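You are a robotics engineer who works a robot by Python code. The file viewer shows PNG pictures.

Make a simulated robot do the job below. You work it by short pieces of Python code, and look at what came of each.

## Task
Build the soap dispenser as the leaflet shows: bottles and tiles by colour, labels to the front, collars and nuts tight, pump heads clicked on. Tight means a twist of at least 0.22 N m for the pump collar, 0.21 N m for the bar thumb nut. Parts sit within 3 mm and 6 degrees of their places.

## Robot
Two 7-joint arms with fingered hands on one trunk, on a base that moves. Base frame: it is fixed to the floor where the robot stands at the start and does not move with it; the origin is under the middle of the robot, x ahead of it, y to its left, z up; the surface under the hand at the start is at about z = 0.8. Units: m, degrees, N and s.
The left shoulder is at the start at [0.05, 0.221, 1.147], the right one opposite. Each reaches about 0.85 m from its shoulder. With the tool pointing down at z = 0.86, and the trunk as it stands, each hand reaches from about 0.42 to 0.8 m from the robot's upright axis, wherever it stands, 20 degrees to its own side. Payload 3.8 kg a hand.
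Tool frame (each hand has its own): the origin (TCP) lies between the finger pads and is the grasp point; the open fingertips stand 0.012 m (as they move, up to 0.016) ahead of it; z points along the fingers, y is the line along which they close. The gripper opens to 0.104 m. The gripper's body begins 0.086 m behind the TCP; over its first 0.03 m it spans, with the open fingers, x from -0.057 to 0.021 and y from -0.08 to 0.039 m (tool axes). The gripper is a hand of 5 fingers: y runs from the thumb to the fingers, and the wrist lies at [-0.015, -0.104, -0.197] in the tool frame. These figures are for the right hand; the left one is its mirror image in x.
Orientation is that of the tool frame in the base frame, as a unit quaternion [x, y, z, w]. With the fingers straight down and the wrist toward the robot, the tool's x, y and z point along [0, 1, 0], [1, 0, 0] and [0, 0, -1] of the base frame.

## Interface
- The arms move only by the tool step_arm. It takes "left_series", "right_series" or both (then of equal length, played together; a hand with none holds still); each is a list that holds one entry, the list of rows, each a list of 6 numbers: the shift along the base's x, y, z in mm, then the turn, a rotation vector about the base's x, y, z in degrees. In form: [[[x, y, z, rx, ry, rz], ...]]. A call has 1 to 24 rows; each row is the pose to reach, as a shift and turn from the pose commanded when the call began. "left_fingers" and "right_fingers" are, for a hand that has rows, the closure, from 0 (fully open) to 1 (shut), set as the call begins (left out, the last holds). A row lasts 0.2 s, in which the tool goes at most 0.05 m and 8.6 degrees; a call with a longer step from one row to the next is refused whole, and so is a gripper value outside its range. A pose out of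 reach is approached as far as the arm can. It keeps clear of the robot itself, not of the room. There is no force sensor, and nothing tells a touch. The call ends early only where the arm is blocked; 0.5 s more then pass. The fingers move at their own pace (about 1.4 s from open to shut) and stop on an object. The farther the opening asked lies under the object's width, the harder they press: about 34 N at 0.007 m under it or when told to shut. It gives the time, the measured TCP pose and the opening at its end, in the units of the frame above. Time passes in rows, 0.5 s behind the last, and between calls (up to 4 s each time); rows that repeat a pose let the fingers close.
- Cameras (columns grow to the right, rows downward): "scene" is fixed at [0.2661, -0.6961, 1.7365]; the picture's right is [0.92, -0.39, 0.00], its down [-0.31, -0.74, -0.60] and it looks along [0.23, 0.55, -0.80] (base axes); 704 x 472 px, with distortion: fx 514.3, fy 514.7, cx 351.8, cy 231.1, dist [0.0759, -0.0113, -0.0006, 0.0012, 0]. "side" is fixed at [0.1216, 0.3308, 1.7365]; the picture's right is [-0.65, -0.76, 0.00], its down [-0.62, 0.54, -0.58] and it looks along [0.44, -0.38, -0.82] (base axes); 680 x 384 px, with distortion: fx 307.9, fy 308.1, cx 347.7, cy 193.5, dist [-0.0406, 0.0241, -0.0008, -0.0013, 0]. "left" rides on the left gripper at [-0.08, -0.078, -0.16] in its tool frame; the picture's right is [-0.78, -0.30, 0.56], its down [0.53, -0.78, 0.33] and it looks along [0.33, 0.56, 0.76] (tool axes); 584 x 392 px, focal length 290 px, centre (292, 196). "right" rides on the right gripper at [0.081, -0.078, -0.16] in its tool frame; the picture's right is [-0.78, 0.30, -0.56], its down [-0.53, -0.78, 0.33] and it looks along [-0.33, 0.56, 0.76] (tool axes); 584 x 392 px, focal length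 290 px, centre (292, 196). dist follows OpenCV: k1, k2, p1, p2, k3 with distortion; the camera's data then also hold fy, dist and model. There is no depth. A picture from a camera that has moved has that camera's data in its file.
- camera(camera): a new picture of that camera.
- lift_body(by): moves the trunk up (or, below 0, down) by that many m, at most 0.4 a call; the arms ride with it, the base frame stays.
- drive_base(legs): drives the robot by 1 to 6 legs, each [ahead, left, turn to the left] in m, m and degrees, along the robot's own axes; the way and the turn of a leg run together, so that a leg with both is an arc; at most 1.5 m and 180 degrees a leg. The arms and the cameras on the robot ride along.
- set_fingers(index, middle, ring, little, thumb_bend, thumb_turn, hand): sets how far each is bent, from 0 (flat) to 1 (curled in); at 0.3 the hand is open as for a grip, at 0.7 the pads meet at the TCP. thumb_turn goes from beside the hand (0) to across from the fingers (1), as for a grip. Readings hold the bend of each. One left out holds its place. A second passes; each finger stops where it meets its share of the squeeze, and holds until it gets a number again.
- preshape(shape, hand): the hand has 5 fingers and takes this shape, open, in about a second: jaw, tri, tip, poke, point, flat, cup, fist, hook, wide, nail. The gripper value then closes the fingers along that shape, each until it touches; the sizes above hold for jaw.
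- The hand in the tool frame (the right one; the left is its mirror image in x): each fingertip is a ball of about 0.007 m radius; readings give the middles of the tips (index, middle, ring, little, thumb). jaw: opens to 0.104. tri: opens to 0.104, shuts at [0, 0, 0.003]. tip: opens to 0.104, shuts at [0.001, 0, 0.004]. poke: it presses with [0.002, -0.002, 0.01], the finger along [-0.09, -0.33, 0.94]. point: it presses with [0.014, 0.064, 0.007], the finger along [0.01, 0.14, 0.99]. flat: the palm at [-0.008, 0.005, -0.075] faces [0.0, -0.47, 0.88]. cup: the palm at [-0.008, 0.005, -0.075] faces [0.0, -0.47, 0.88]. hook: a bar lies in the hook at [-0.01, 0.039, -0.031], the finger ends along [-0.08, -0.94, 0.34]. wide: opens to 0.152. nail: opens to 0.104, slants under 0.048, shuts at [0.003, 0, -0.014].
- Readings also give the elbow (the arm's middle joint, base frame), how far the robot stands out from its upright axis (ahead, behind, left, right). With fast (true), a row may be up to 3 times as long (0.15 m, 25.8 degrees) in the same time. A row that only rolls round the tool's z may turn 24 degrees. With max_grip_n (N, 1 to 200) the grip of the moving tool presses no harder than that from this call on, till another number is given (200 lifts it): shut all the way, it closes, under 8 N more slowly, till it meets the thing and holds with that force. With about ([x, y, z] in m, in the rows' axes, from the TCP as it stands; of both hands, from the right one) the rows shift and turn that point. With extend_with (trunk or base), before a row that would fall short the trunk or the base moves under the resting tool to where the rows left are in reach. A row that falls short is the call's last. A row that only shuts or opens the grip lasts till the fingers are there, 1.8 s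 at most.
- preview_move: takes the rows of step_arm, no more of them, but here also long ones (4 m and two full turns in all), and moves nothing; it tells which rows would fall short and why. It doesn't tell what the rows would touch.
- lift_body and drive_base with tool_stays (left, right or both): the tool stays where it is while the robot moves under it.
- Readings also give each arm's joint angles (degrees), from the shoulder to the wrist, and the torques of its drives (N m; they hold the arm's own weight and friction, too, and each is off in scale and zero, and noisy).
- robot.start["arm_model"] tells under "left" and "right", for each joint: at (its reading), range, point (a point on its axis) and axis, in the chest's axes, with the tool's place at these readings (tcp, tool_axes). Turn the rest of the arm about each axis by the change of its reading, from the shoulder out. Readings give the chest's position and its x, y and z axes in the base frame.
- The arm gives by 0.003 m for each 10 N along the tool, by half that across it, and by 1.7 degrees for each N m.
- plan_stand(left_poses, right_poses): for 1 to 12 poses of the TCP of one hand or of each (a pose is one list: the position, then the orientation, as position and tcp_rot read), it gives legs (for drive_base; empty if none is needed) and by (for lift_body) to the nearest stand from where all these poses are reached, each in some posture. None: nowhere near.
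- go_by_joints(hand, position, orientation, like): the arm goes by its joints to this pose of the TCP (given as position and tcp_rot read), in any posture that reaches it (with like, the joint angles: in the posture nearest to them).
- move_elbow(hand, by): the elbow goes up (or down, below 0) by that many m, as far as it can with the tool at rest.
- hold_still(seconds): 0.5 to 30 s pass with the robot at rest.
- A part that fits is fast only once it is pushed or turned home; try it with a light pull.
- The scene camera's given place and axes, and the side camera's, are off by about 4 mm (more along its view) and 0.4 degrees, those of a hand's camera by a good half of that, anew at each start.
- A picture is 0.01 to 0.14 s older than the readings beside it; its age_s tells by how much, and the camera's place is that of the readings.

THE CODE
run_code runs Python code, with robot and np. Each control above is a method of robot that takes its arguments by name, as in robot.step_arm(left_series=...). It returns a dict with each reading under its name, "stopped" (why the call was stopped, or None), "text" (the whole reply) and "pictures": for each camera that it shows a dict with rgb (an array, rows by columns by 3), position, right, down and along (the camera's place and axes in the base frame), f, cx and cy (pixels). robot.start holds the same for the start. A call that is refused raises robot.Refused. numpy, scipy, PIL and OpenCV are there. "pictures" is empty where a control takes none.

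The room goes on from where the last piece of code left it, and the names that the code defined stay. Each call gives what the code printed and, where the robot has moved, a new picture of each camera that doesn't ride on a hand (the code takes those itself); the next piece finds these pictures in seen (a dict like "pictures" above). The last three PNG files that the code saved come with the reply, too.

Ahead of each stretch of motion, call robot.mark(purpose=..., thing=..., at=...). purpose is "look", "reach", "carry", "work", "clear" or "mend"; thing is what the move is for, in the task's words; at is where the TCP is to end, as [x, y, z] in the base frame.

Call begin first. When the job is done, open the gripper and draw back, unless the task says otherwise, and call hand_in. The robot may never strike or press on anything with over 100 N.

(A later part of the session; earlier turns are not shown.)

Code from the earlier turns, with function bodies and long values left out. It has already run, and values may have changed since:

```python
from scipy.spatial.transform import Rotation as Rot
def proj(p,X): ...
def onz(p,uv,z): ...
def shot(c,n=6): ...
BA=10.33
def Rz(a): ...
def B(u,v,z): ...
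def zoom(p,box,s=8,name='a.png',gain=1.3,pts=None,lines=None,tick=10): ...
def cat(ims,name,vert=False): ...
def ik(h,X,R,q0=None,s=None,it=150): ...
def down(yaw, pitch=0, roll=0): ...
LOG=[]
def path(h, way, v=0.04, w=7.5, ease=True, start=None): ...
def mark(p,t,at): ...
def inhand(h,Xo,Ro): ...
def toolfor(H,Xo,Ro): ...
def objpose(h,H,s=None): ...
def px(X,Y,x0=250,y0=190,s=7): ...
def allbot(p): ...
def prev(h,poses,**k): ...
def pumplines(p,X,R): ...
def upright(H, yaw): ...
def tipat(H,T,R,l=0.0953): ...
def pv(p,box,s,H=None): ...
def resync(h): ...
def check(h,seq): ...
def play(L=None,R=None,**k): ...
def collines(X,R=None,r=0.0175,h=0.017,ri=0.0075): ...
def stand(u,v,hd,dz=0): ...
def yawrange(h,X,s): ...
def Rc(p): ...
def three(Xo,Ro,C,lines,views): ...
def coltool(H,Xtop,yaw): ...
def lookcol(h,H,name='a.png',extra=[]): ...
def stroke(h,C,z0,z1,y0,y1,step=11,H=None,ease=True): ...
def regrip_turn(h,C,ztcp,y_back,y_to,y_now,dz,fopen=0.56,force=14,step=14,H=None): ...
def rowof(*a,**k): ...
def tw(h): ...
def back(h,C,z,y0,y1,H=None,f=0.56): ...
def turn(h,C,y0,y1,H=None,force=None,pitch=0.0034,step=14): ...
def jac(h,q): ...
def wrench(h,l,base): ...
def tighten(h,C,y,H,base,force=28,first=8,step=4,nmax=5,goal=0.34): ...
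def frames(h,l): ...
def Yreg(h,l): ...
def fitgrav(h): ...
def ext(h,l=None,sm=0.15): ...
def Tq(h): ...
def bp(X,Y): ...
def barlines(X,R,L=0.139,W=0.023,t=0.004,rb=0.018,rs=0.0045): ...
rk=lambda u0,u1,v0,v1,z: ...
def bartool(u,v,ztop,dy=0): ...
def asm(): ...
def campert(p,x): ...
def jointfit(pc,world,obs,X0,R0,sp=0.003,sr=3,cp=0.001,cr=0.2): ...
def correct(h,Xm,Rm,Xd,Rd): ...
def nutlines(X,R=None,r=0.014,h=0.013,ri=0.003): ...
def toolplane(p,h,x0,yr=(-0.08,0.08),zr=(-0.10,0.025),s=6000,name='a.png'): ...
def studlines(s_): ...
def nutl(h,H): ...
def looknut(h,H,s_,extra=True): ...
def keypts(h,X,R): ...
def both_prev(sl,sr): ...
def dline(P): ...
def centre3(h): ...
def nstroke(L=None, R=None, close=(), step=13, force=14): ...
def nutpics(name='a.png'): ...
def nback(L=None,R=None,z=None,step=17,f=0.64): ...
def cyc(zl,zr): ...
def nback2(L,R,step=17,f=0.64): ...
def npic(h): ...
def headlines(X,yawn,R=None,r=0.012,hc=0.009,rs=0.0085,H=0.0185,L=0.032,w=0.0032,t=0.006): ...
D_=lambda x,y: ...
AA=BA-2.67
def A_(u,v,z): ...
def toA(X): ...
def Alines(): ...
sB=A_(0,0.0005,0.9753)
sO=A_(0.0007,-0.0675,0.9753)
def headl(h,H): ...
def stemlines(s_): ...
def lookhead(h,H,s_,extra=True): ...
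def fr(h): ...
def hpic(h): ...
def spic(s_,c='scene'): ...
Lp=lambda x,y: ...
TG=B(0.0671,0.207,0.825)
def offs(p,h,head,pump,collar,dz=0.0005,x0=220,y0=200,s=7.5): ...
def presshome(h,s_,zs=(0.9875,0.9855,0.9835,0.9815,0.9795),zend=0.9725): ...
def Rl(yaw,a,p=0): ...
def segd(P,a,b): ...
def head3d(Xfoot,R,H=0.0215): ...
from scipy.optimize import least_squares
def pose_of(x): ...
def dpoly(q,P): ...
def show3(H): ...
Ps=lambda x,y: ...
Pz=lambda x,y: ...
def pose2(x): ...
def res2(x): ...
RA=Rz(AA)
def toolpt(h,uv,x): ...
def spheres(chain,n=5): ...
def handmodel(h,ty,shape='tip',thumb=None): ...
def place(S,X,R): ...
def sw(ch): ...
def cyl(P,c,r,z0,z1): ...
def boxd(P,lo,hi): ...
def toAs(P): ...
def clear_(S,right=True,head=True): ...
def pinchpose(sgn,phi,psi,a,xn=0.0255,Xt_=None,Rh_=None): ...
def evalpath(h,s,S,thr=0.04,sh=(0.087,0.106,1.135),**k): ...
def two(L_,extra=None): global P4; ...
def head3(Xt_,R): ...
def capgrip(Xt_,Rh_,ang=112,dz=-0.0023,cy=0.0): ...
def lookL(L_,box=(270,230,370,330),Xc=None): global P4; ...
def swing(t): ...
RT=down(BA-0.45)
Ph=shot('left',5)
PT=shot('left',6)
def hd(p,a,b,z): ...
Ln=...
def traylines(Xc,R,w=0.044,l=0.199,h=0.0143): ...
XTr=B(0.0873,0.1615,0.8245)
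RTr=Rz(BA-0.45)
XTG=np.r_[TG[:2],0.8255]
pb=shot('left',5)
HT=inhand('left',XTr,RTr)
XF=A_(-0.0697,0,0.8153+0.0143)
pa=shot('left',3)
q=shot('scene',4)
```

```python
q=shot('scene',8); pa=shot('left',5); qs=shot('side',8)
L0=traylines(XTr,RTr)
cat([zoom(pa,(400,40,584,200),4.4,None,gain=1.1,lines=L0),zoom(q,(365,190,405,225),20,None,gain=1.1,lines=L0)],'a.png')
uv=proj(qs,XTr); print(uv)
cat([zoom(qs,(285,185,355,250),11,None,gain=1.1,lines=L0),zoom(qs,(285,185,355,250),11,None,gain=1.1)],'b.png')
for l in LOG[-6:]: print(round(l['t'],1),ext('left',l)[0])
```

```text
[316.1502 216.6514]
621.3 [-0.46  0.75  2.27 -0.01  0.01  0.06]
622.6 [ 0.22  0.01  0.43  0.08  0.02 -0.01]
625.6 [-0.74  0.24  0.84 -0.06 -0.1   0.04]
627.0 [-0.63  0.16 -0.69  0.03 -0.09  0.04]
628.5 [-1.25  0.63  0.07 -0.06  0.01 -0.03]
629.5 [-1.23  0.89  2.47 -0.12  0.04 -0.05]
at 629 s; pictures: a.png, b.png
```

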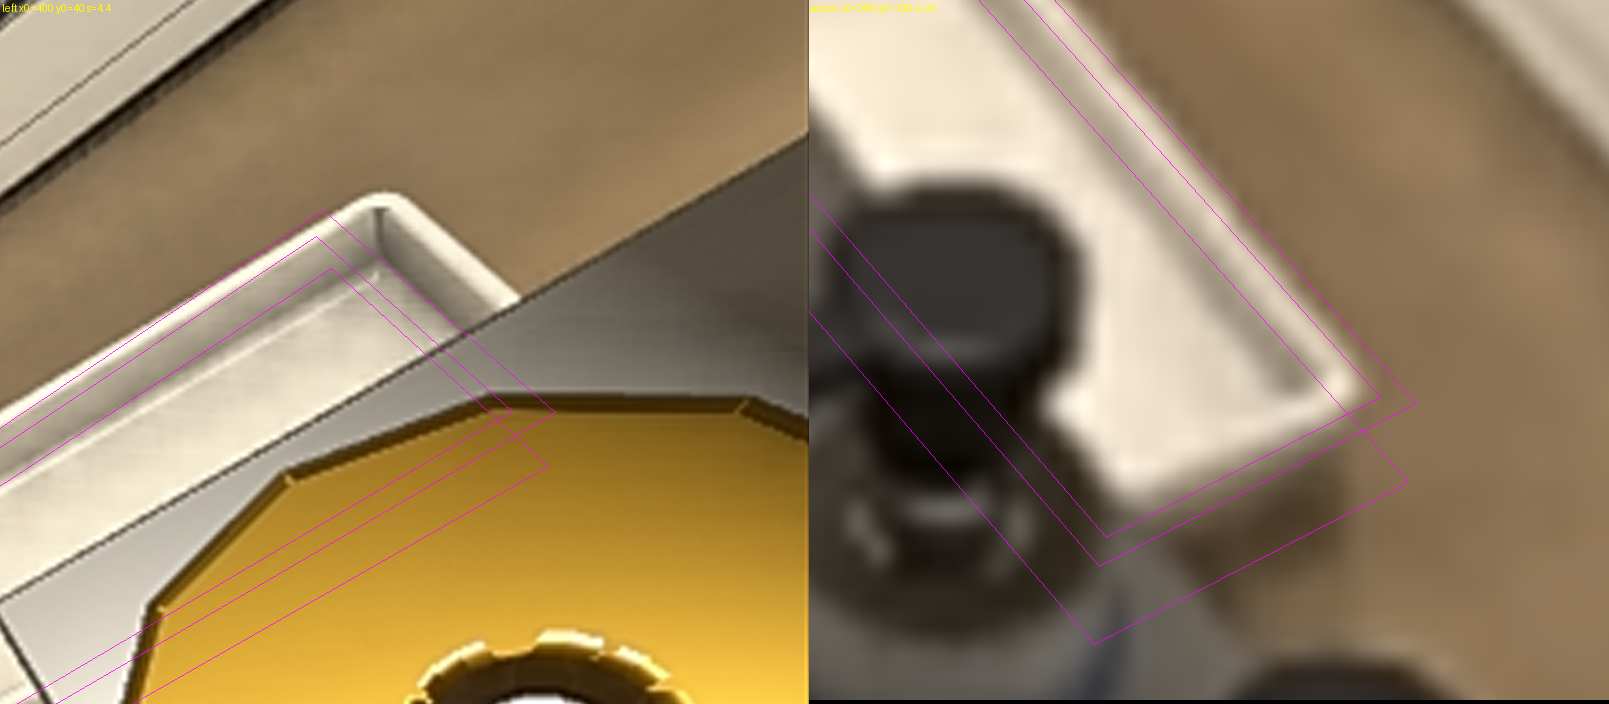

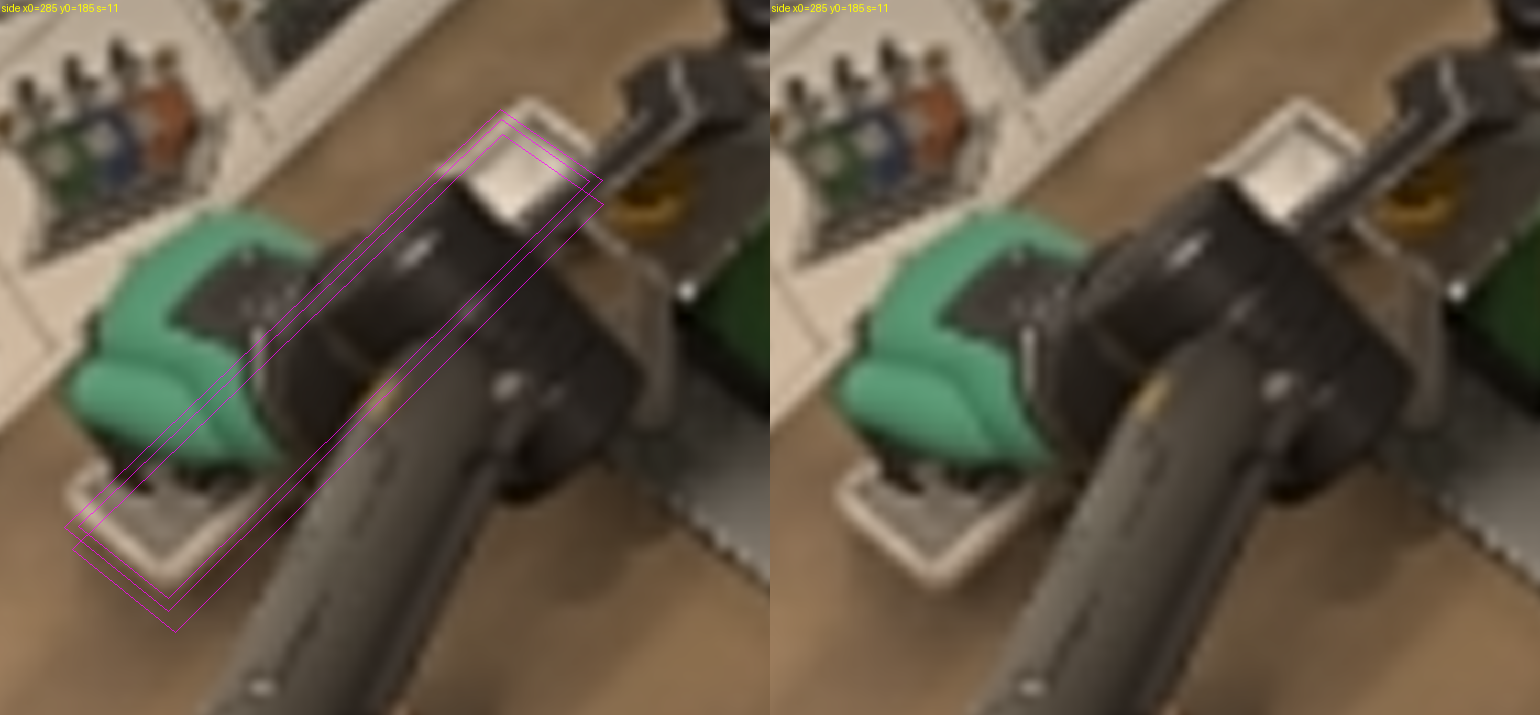

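```python
w2,l2=0.022,0.0995
obs=[(pa,[w2,-l2,0],px(386,184,400,40,4.4)),(pa,[w2-0.003,-l2+0.003,0],px(380,208,400,40,4.4)),(pa,[w2-0.003,-l2+0.003,-0.0125],px(377,275,400,40,4.4)),
     (q,[w2,-l2,0],px(564,392,365,190,20)),
     (qs,[w2,-l2,0],px(528,93,285,185,11)),(qs,[-w2,l2,0],px(163,592,285,185,11)),(qs,[w2,l2,0],px(58,497,285,185,11))]
def fit_tray(obs,H,h='left',gp=(-0.0205,0.0455,-0.003),sg=0.001):
    X0,R0=objpose(h,H); G0=X0+R0.apply(gp)
    def res(x):
        R=R0*Rot.from_rotvec(x[3:]); X=G0+x[:3]-R.apply(gp)
        return np.concatenate([(proj(p,X+R.apply(l))-u)/(0.7) for p,l,u in obs]+[x[:3]/sg,x[3:]/np.radians(8)])
    s=least_squares(res,np.zeros(6),x_scale=0.001); R=R0*Rot.from_rotvec(s.x[3:]); X=G0+s.x[:3]-R.apply(gp)
    print('fit',(s.x[:3]*1000).round(1),np.degrees(s.x[3:]).round(1),'res',(s.fun[:-6]*0.7).round(1)); return X,R
Xo,Ro=fit_tray(obs,HT)
print([ (toA(Xo+Ro.apply([a*w2,b*l2,-0.0143]))*1000).round() for a in (-1,1) for b in (-1,1)])
zoom(pa,(220,40,584,330),4,'a.png',gain=1.1,lines=traylines(Xo,Ro))
```

```text
fit [-1.  -0.3 -0.6] [ 2.2  2.8 -2.8] res [-0.  -0.  -0.8  0.7  0.7 -0.7 -0.4 -0.2 -0.1  0.6 -0.3 -1.5  0.3 -0.7]
[array([ 56.,  71., 824.]), array([ 59., 270., 832.]), array([100.,  70., 822.]), array([103., 269., 830.])]
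at 629 s; pictures: a.png
```

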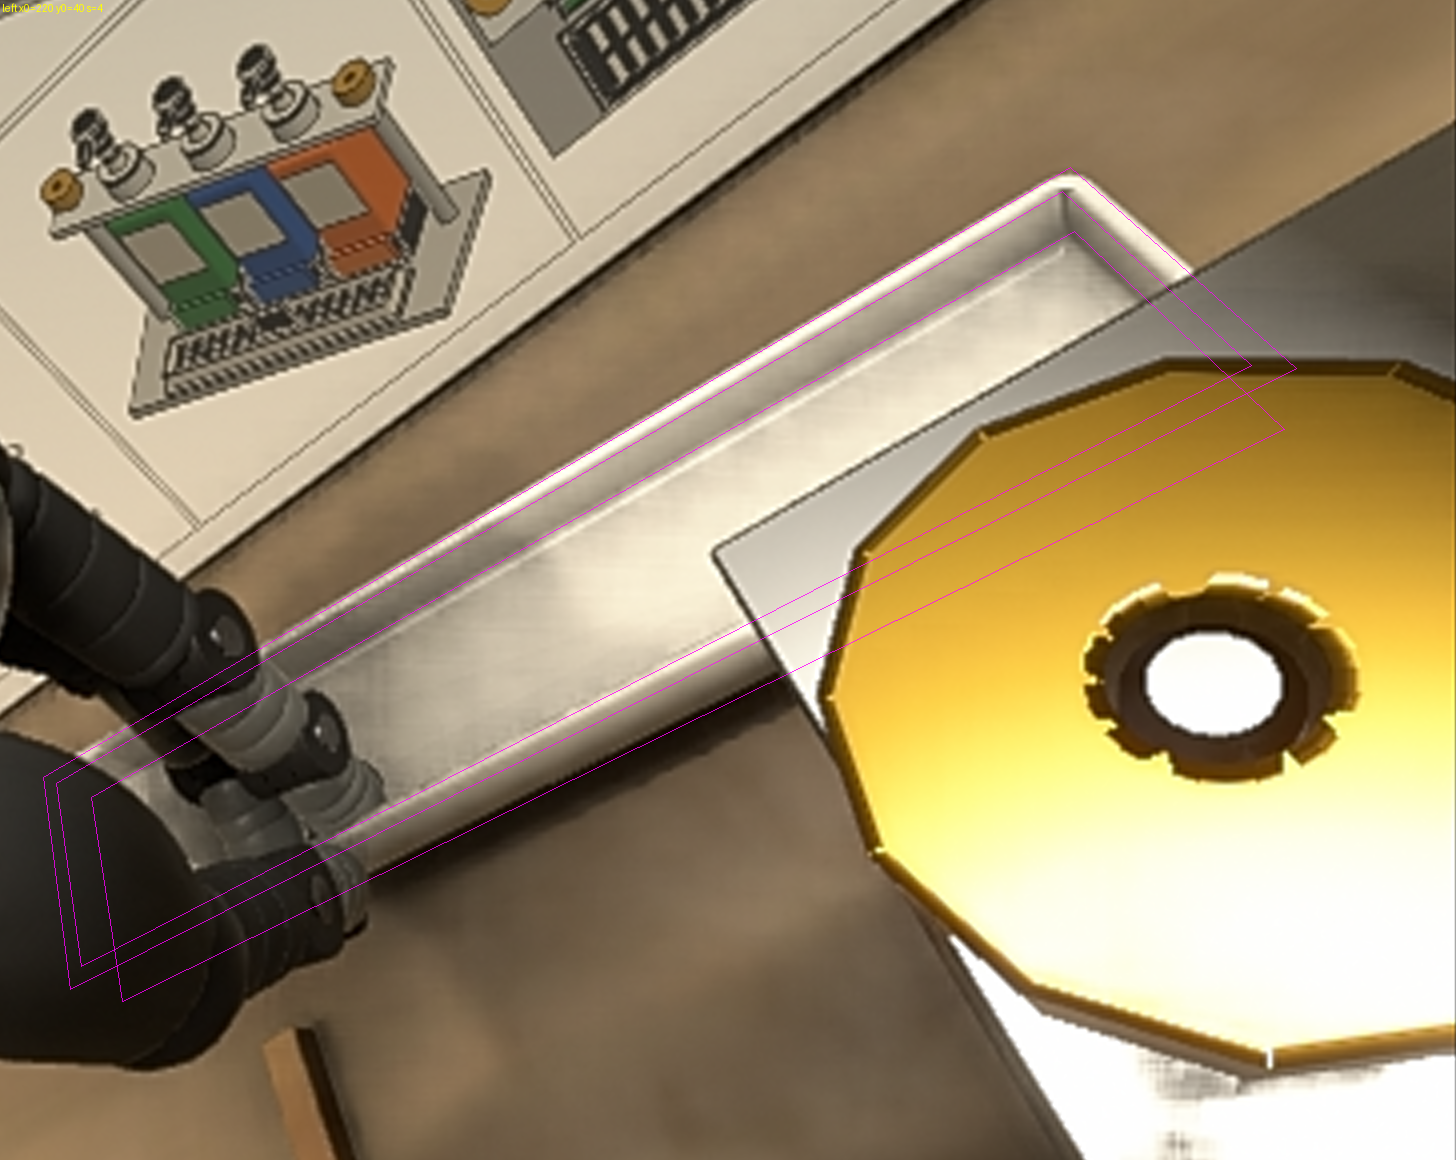

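```python
HT=inhand('left',Xo,Ro); gp=np.array([-0.0205,0.0455,-0.003])
def trayat(u,v,z,psi):
    R=Rz(AA+psi); return toolfor(HT,A_(u,v,z)-R.apply(gp),R)
way=[trayat(0.062,0.265,0.858,0),trayat(0.045,0.298,0.862,-14),trayat(0.0,0.285,0.862,-35),trayat(-0.068,0.205,0.862,-32),trayat(-0.098,0.11,0.858,-12),trayat(-0.0935,0.0455,0.846,0)]
s=path('left',way,v=0.024,w=5)
def trayclear(X,R,H=None):
    H=H or HT; Xc,Rc=X+R.apply(H[0]),R*H[1]
    P=toAs(Xc+Rc.apply([[a*w2,b*l2,z] for a in (-1,1) for b in np.linspace(-1,1,41) for z in (0,-0.0143)]))
    return min(boxd(P,(-0.039,-0.103,0.8),(0.032,0.103,0.93)).min(),cyl(P,(0,0.12),0.011,0.8,0.93).min()),P[:,2].min()
STc=handmodel('left',7,'tri')
q_=None
for X,R in s:
    q_,e,an,el=ik('left',X,R,q0=q_,it=30); c,zm=trayclear(X,R)
    print((toA(X)*1000).round(),'tray %.0f z %.3f'%(c*1000,zm),'q4 %.0f'%q_[3],'wr %.3f'%np.linalg.norm(keypts('left',X,R)[1]-[0.087,0.106,1.135]),{k:round(v*1000) for k,v in clear_(place(STc,X,R),right=False,head=False).items() if v<0.04})
prev('left',s[:24])
for uv in ((252,160),(265,168),(268,178),(281,191),(283,197),(296,212)): print(toA(onz(q,np.array(uv),0.82)).round(3))
```

```text
[ 63. 228. 850.] tray 27 z 0.827 q4 113 wr 0.394 {'board': 19, 'nut': 38}
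[ 63. 250. 858.] tray 28 z 0.839 q4 115 wr 0.387 {'board': 27}
[ 61. 270. 864.] tray 31 z 0.847 q4 116 wr 0.382 {'board': 33}
[ 55. 281. 865.] tray 29 z 0.849 q4 117 wr 0.379 {'board': 34}
[ 49. 293. 867.] tray 24 z 0.850 q4 117 wr 0.378 {'board': 36}
[ 41. 297. 867.] tray 27 z 0.851 q4 117 wr 0.375 {'board': 36}
[ 30. 294. 867.] tray 17 z 0.851 q4 118 wr 0.370 {'board': 36}
[ 20. 291. 867.] tray 12 z 0.851 q4 119 wr 0.366 {'board': 36}
[  9. 288. 867.] tray 27 z 0.851 q4 120 wr 0.363 {'board': 36}
[ -3. 280. 867.] tray 36 z 0.851 q4 122 wr 0.356 {'board': 36}
[-18. 262. 867.] tray 31 z 0.851 q4 126 wr 0.336 {'board': 36}
[-34. 244. 867.] tray 32 z 0.851 q4 130 wr 0.318 {'board': 36}
[-49. 226. 867.] tray 34 z 0.851 q4 134 wr 0.301 {'board': 36}
[-64. 208. 867.] tray 36 z 0.851 q4 137 wr 0.284 {'board': 36}
[-73. 186. 867.] tray 27 z 0.850 q4 139 wr 0.273 {'bar': 30, 'board': 36}
[-80. 163. 866.] tray 20 z 0.849 q4 141 wr 0.267 {'bar': 22, 'board': 35}
[-87. 140. 865.] tray 16 z 0.848 q4 141 wr 0.265 {'bar': 22, 'board': 34}
[-95. 118. 864.] tray 16 z 0.847 q4 140 wr 0.269 {'bar': 28, 'board': 33}
[-96.  94. 860.] tray 13 z 0.844 q4 138 wr 0.283 {'bar': 30, 'board': 29}
[-94.  71. 856.] tray 11 z 0.839 q4 133 wr 0.302 {'bar': 29, 'board': 25, 'heads': 39}
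[-93.  53. 853.] tray 11 z 0.836 q4 130 wr 0.318 {'bar': 28, 'board': 22}
[-92.  46. 851.] tray 12 z 0.835 q4 128 wr 0.325 {'bar': 27, 'board': 20}
every row is in reach
[-0.105  0.392  0.82 ]
[-0.089  0.351  0.82 ]
[-0.097  0.317  0.82 ]
[-0.088  0.263  0.82 ]
[-0.092  0.244  0.82 ]
[-0.087  0.187  0.82 ]
at 629 s; pictures: scene, side
```

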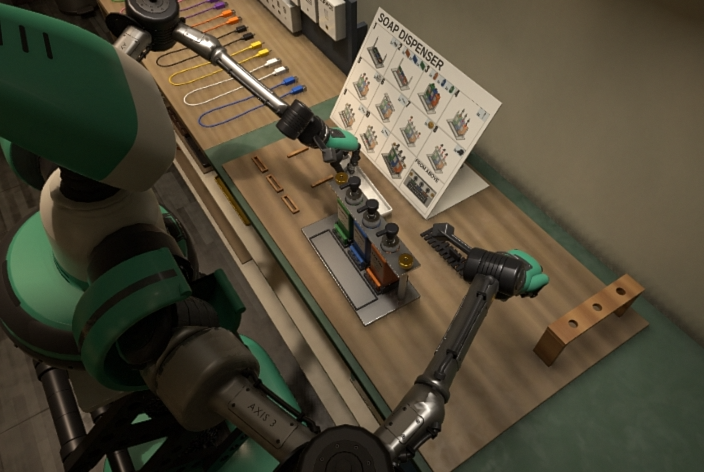

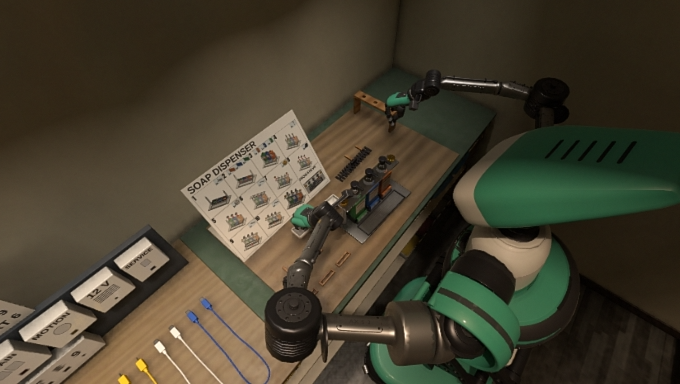

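```python
way=[trayat(0.062,0.27,0.858,0),trayat(0.045,0.31,0.862,-14),trayat(0.0,0.296,0.862,-35),trayat(-0.068,0.21,0.862,-33),trayat(-0.100,0.11,0.858,-13),trayat(-0.0935,0.0455,0.846,0)]
play(L=path('left',way[:2],v=0.024,w=5)); fr('left')
pa=shot('left',5); zoom(pa,(220,40,584,330),4,'a.png',gain=1.1,lines=traylines(*objpose('left',HT)))
```

```text
left t 631.3 B [ 56.  303.9 868.9] err [0.5 1.4 1.4] [-0.3 -0.   0.1] open 0.0004 q [117.0, 67.8, -122.8, 116.4, 60.0, -40.4, 50.4] tq [12.7, -2.65, 8.02, -0.86, -0.28, 0.68, 0.12]
[-8.8  6.7  5.4  9.3  5.9  3.4 -0.4 -5.8  3.2] [ 1.14 -0.29 -0.59  0.01  0.06  0.07] cmd z 0.8675
at 631 s; pictures: scene, side, a.png
```

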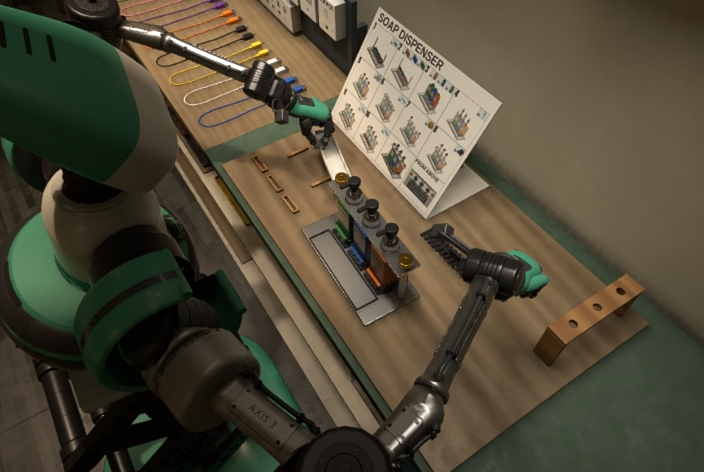

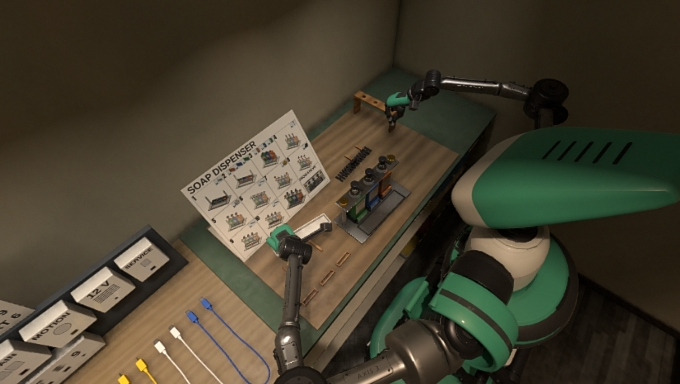

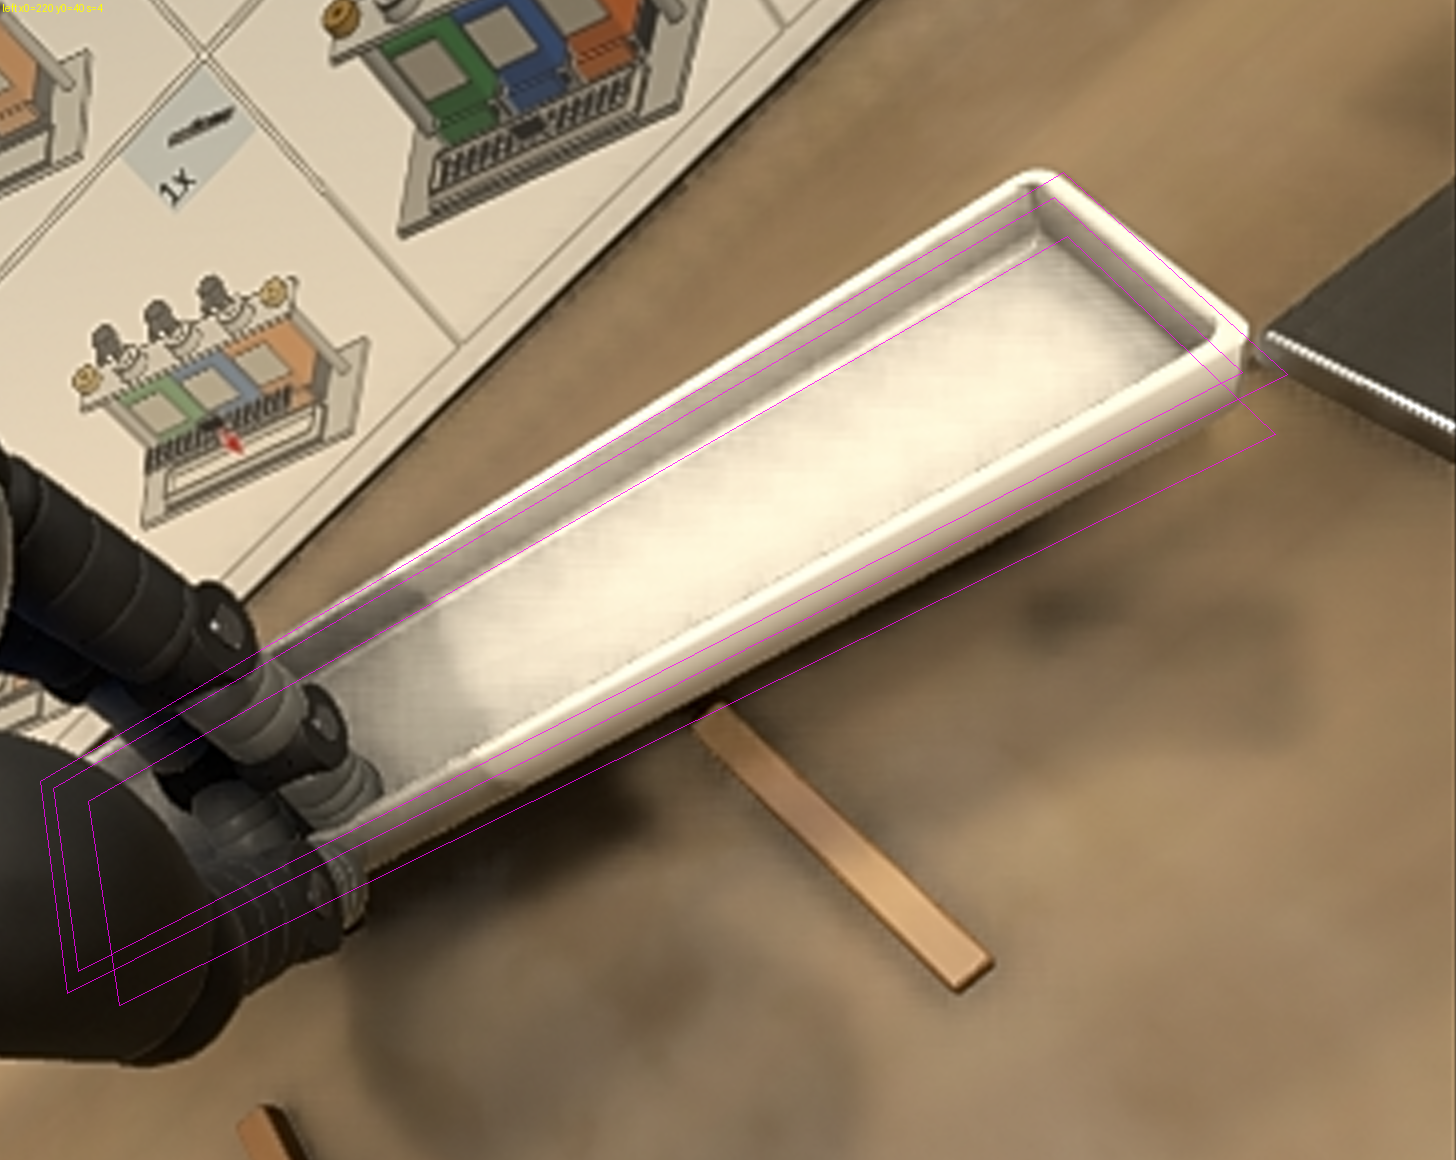

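```python
qs=shot('side',8); q=shot('scene',8)
Lm=traylines(*objpose('left',HT))
cat([zoom(qs,(265,200,345,260),10,None,gain=1.1,lines=Lm),zoom(q,(300,115,365,190),8,None,gain=1.1,lines=Lm)],'b.png')
obs=[(pa,[w2,-l2,0],px(1036,162,220,40,4)),(pa,[w2-0.003,-l2+0.003,0],px(1033,183,220,40,4)),(pa,[w2-0.003,-l2+0.003,-0.0125],px(1037,245,220,40,4)),
     (pa,[-w2,-l2,0],px(1256,330,220,40,4)),(pa,[-w2+0.003,-l2+0.003,0],px(1217,325,220,40,4)),(pa,[-w2,-l2,-0.0143],px(1245,397,220,40,4))]
Xo,Ro=fit_tray(obs,HT,sg=0.0007)
print([ (toA(Xo+Ro.apply([a*w2,b*l2,-0.0143]))*1000).round() for a in (-1,1) for b in (-1,1)])
zoom(pa,(220,40,584,330),4,'a.png',gain=1.1,lines=traylines(Xo,Ro))
```

```text
fit [ 1.2 -1.5  0.4] [-0.1  4.4  2.1] res [-0.6  0.  -1.7  0.4 -0.5 -0.8  0.4 -0.1 -0.6  1.3  2.4 -0. ]
[array([ 15., 168., 853.]), array([ 55., 363., 852.]), array([ 58., 159., 850.]), array([ 98., 354., 849.])]
at 631 s; pictures: b.png, a.png
```

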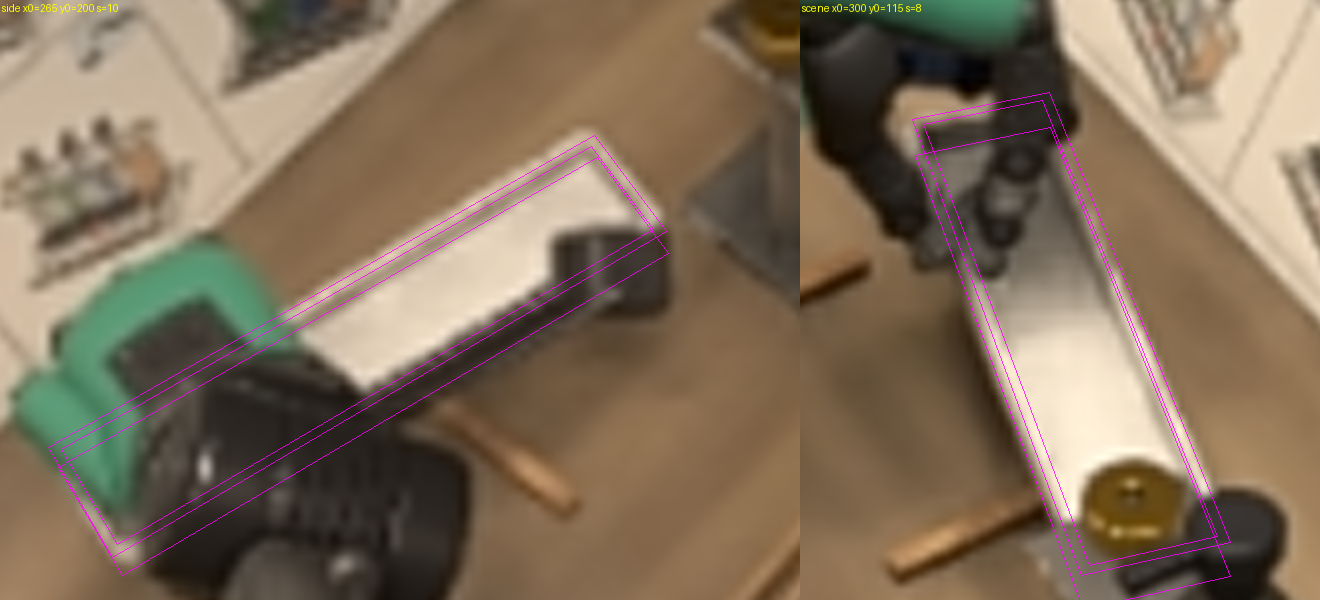

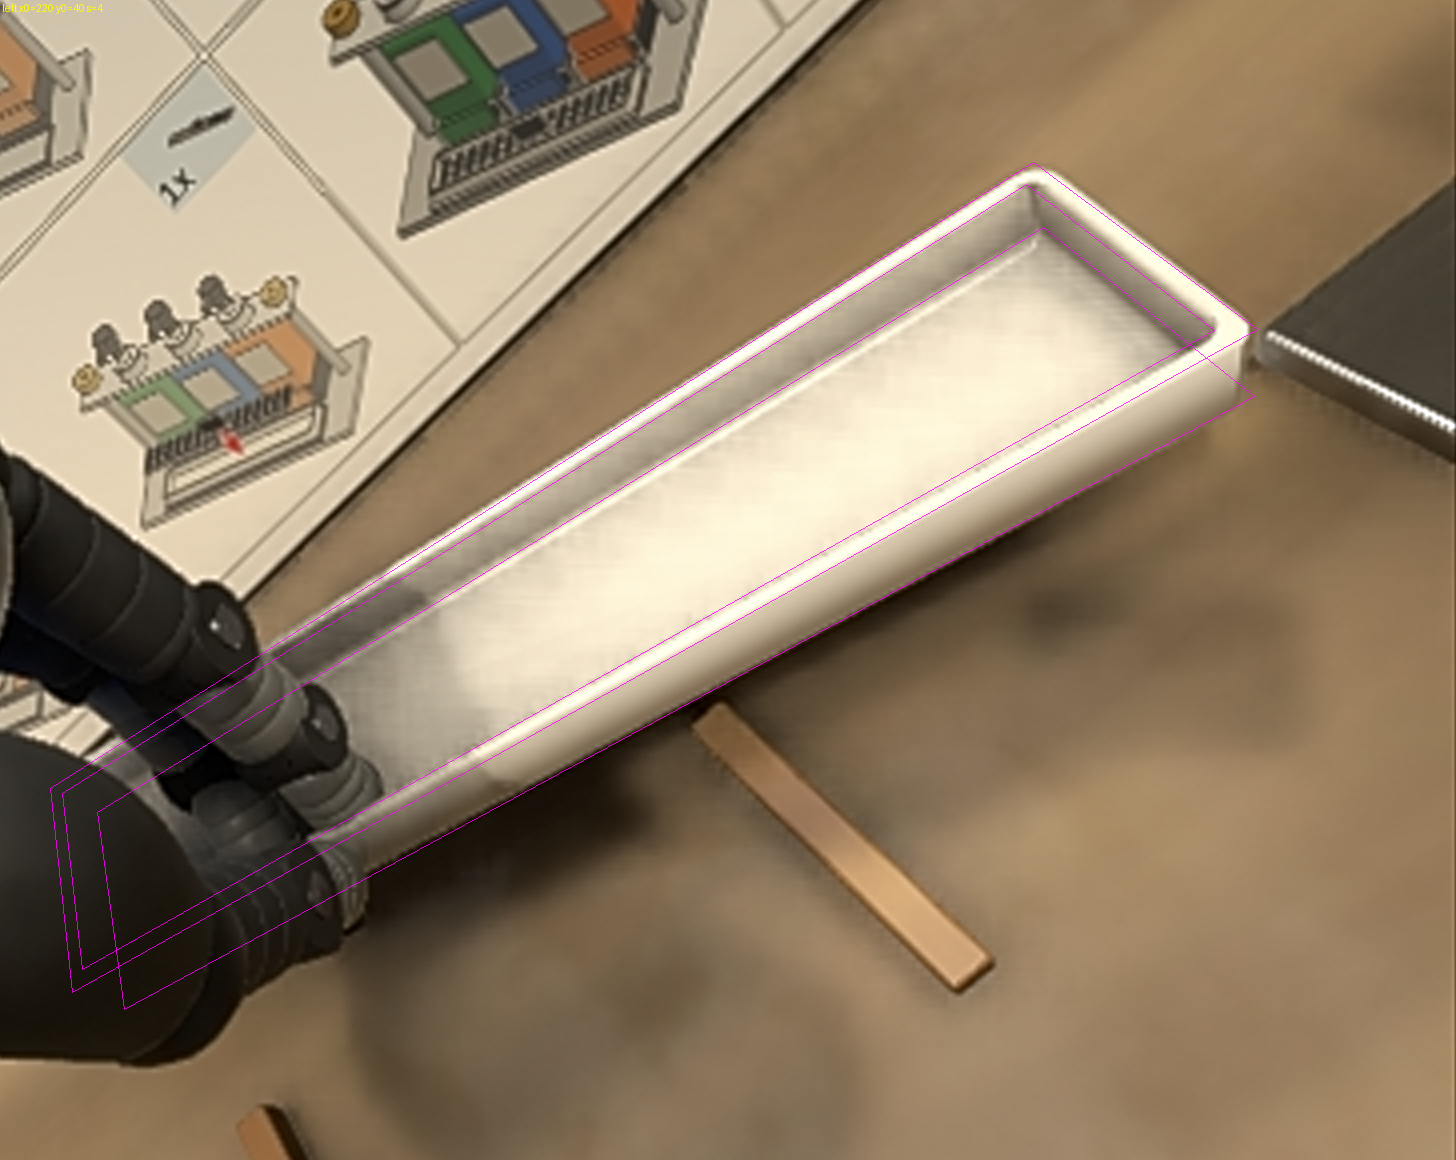

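```python
HT1=HT; HT2=inhand('left',Xo,Ro)
HT=(HT2[0],HT2[1]); wl=trayat(-0.0945,0.0455,0.844,0)
def trayat2(u,v,z,psi,roll=4.4):
    R=Rz(AA+psi)*Rot.from_euler('y',roll,degrees=True); return toolfor(HT,A_(u,v,z)-R.apply(gp),R)
way=[trayat2(0.0,0.298,0.862,-34),trayat2(-0.068,0.21,0.862,-33),trayat2(-0.099,0.11,0.858,-13),wl]
s=path('left',way,v=0.026,w=5.5)
print([(round(trayclear(X,R)[0]*1000),round(np.linalg.norm(keypts('left',X,R)[1]-[0.087,0.106,1.135]),3)) for X,R in s])
def framelines(z=0.820):
    return [[A_(u,v,z) for u,v in ((-0.045-d,-0.1024+d),(-0.045-d,0.1024-d),(-0.0945+d,0.1024-d),(-0.0945+d,-0.1024+d),(-0.045-d,-0.1024+d))] for d in (0,0.002)]
if min(trayclear(X,R)[0] for X,R in s)>0.009:
    play(L=s); fr('left')
    pa=shot('left',5); qs=shot('side',8); q=shot('scene',8)
    Lm=traylines(*objpose('left',HT))+framelines()
    zoom(pa,(220,40,584,330),4,'a.png',gain=1.1,lines=Lm)
    cat([zoom(q,(295,205,395,325),7,None,gain=1.2,lines=Lm),zoom(q,(295,205,395,325),7,None,gain=1.2)],'b.png')
```

```text
[(36, np.float64(0.377)), (28, np.float64(0.373)), (22, np.float64(0.37)), (33, np.float64(0.367)), (46, np.float64(0.36)), (36, np.float64(0.34)), (37, np.float64(0.322)), (38, np.float64(0.305)), (40, np.float64(0.289)), (30, np.float64(0.276)), (22, np.float64(0.267)), (18, np.float64(0.264)), (17, np.float64(0.266)), (14, np.float64(0.275)), (12, np.float64(0.292)), (12, np.float64(0.307)), (13, np.float64(0.314))]
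left t 635.2 B [-98.6  45.5 850.4] err [-0.1 -1.2  1.4] [ 0.1 -0.2 -0.1] open 0.0004 q [96.9, 20.7, -109.2, 130.7, 33.3, -91.6, 115.0] tq [14.1, 0.22, 6.97, 1.38, -0.88, -0.21, 0.04]
[-8.8  6.7  5.4  9.3  5.9  3.4 -0.4 -5.8  3.2] [-0.81  0.8   1.46 -0.09 -0.03 -0.11] cmd z 0.8490
at 635 s; pictures: scene, side, a.png, b.png
```

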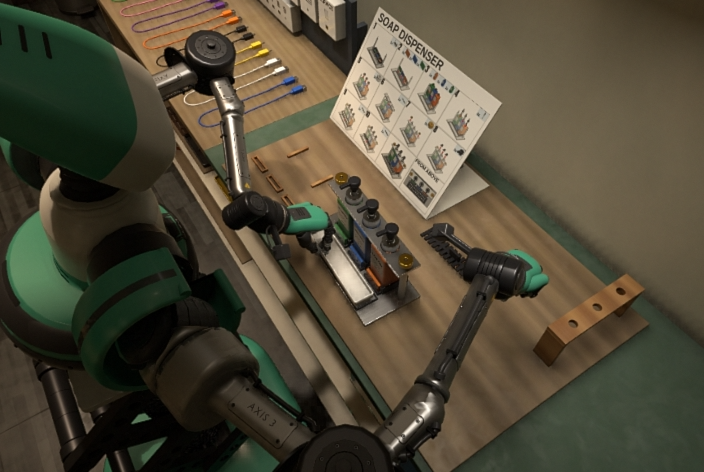

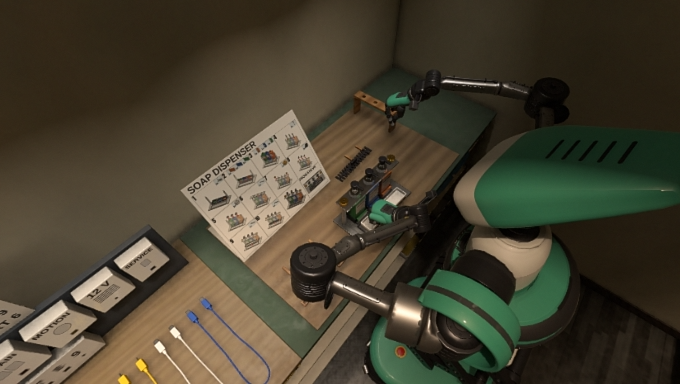

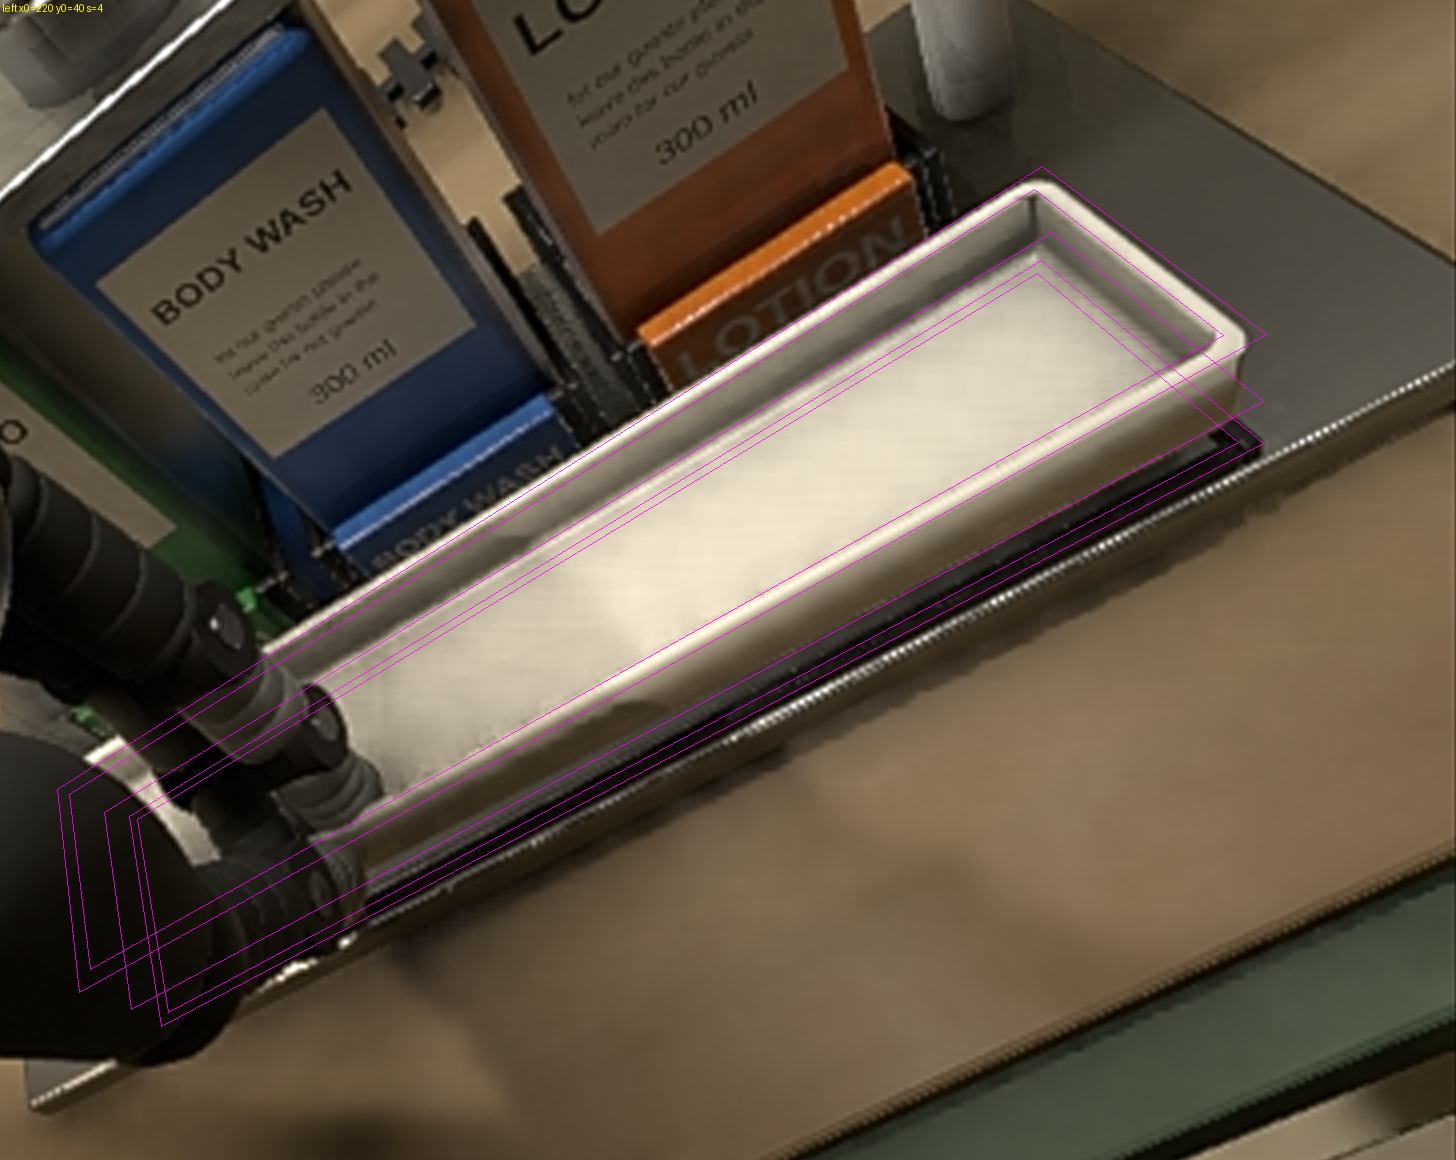

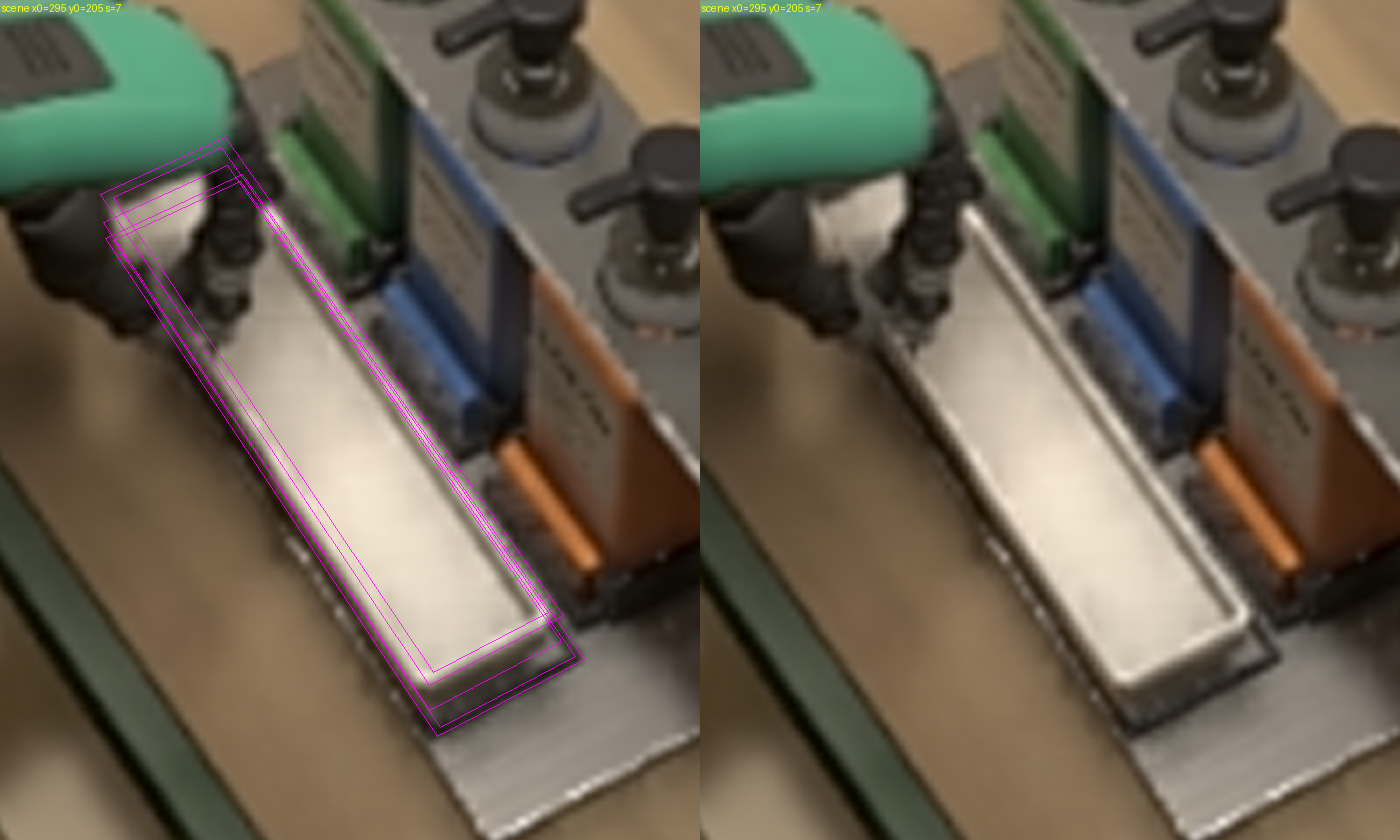

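```python
cat([zoom(pa,(440,70,570,170),6,None,gain=1.3),zoom(pa,(230,170,360,300),5.5,None,gain=1.5)],'a.png')
cat([zoom(q,(345,282,390,318),18,None,gain=1.4),zoom(qs,(370,175,420,220),15,None,gain=1.4,lines=Lm)],'b.png')
```

```text
at 635 s; pictures: a.png, b.png
```

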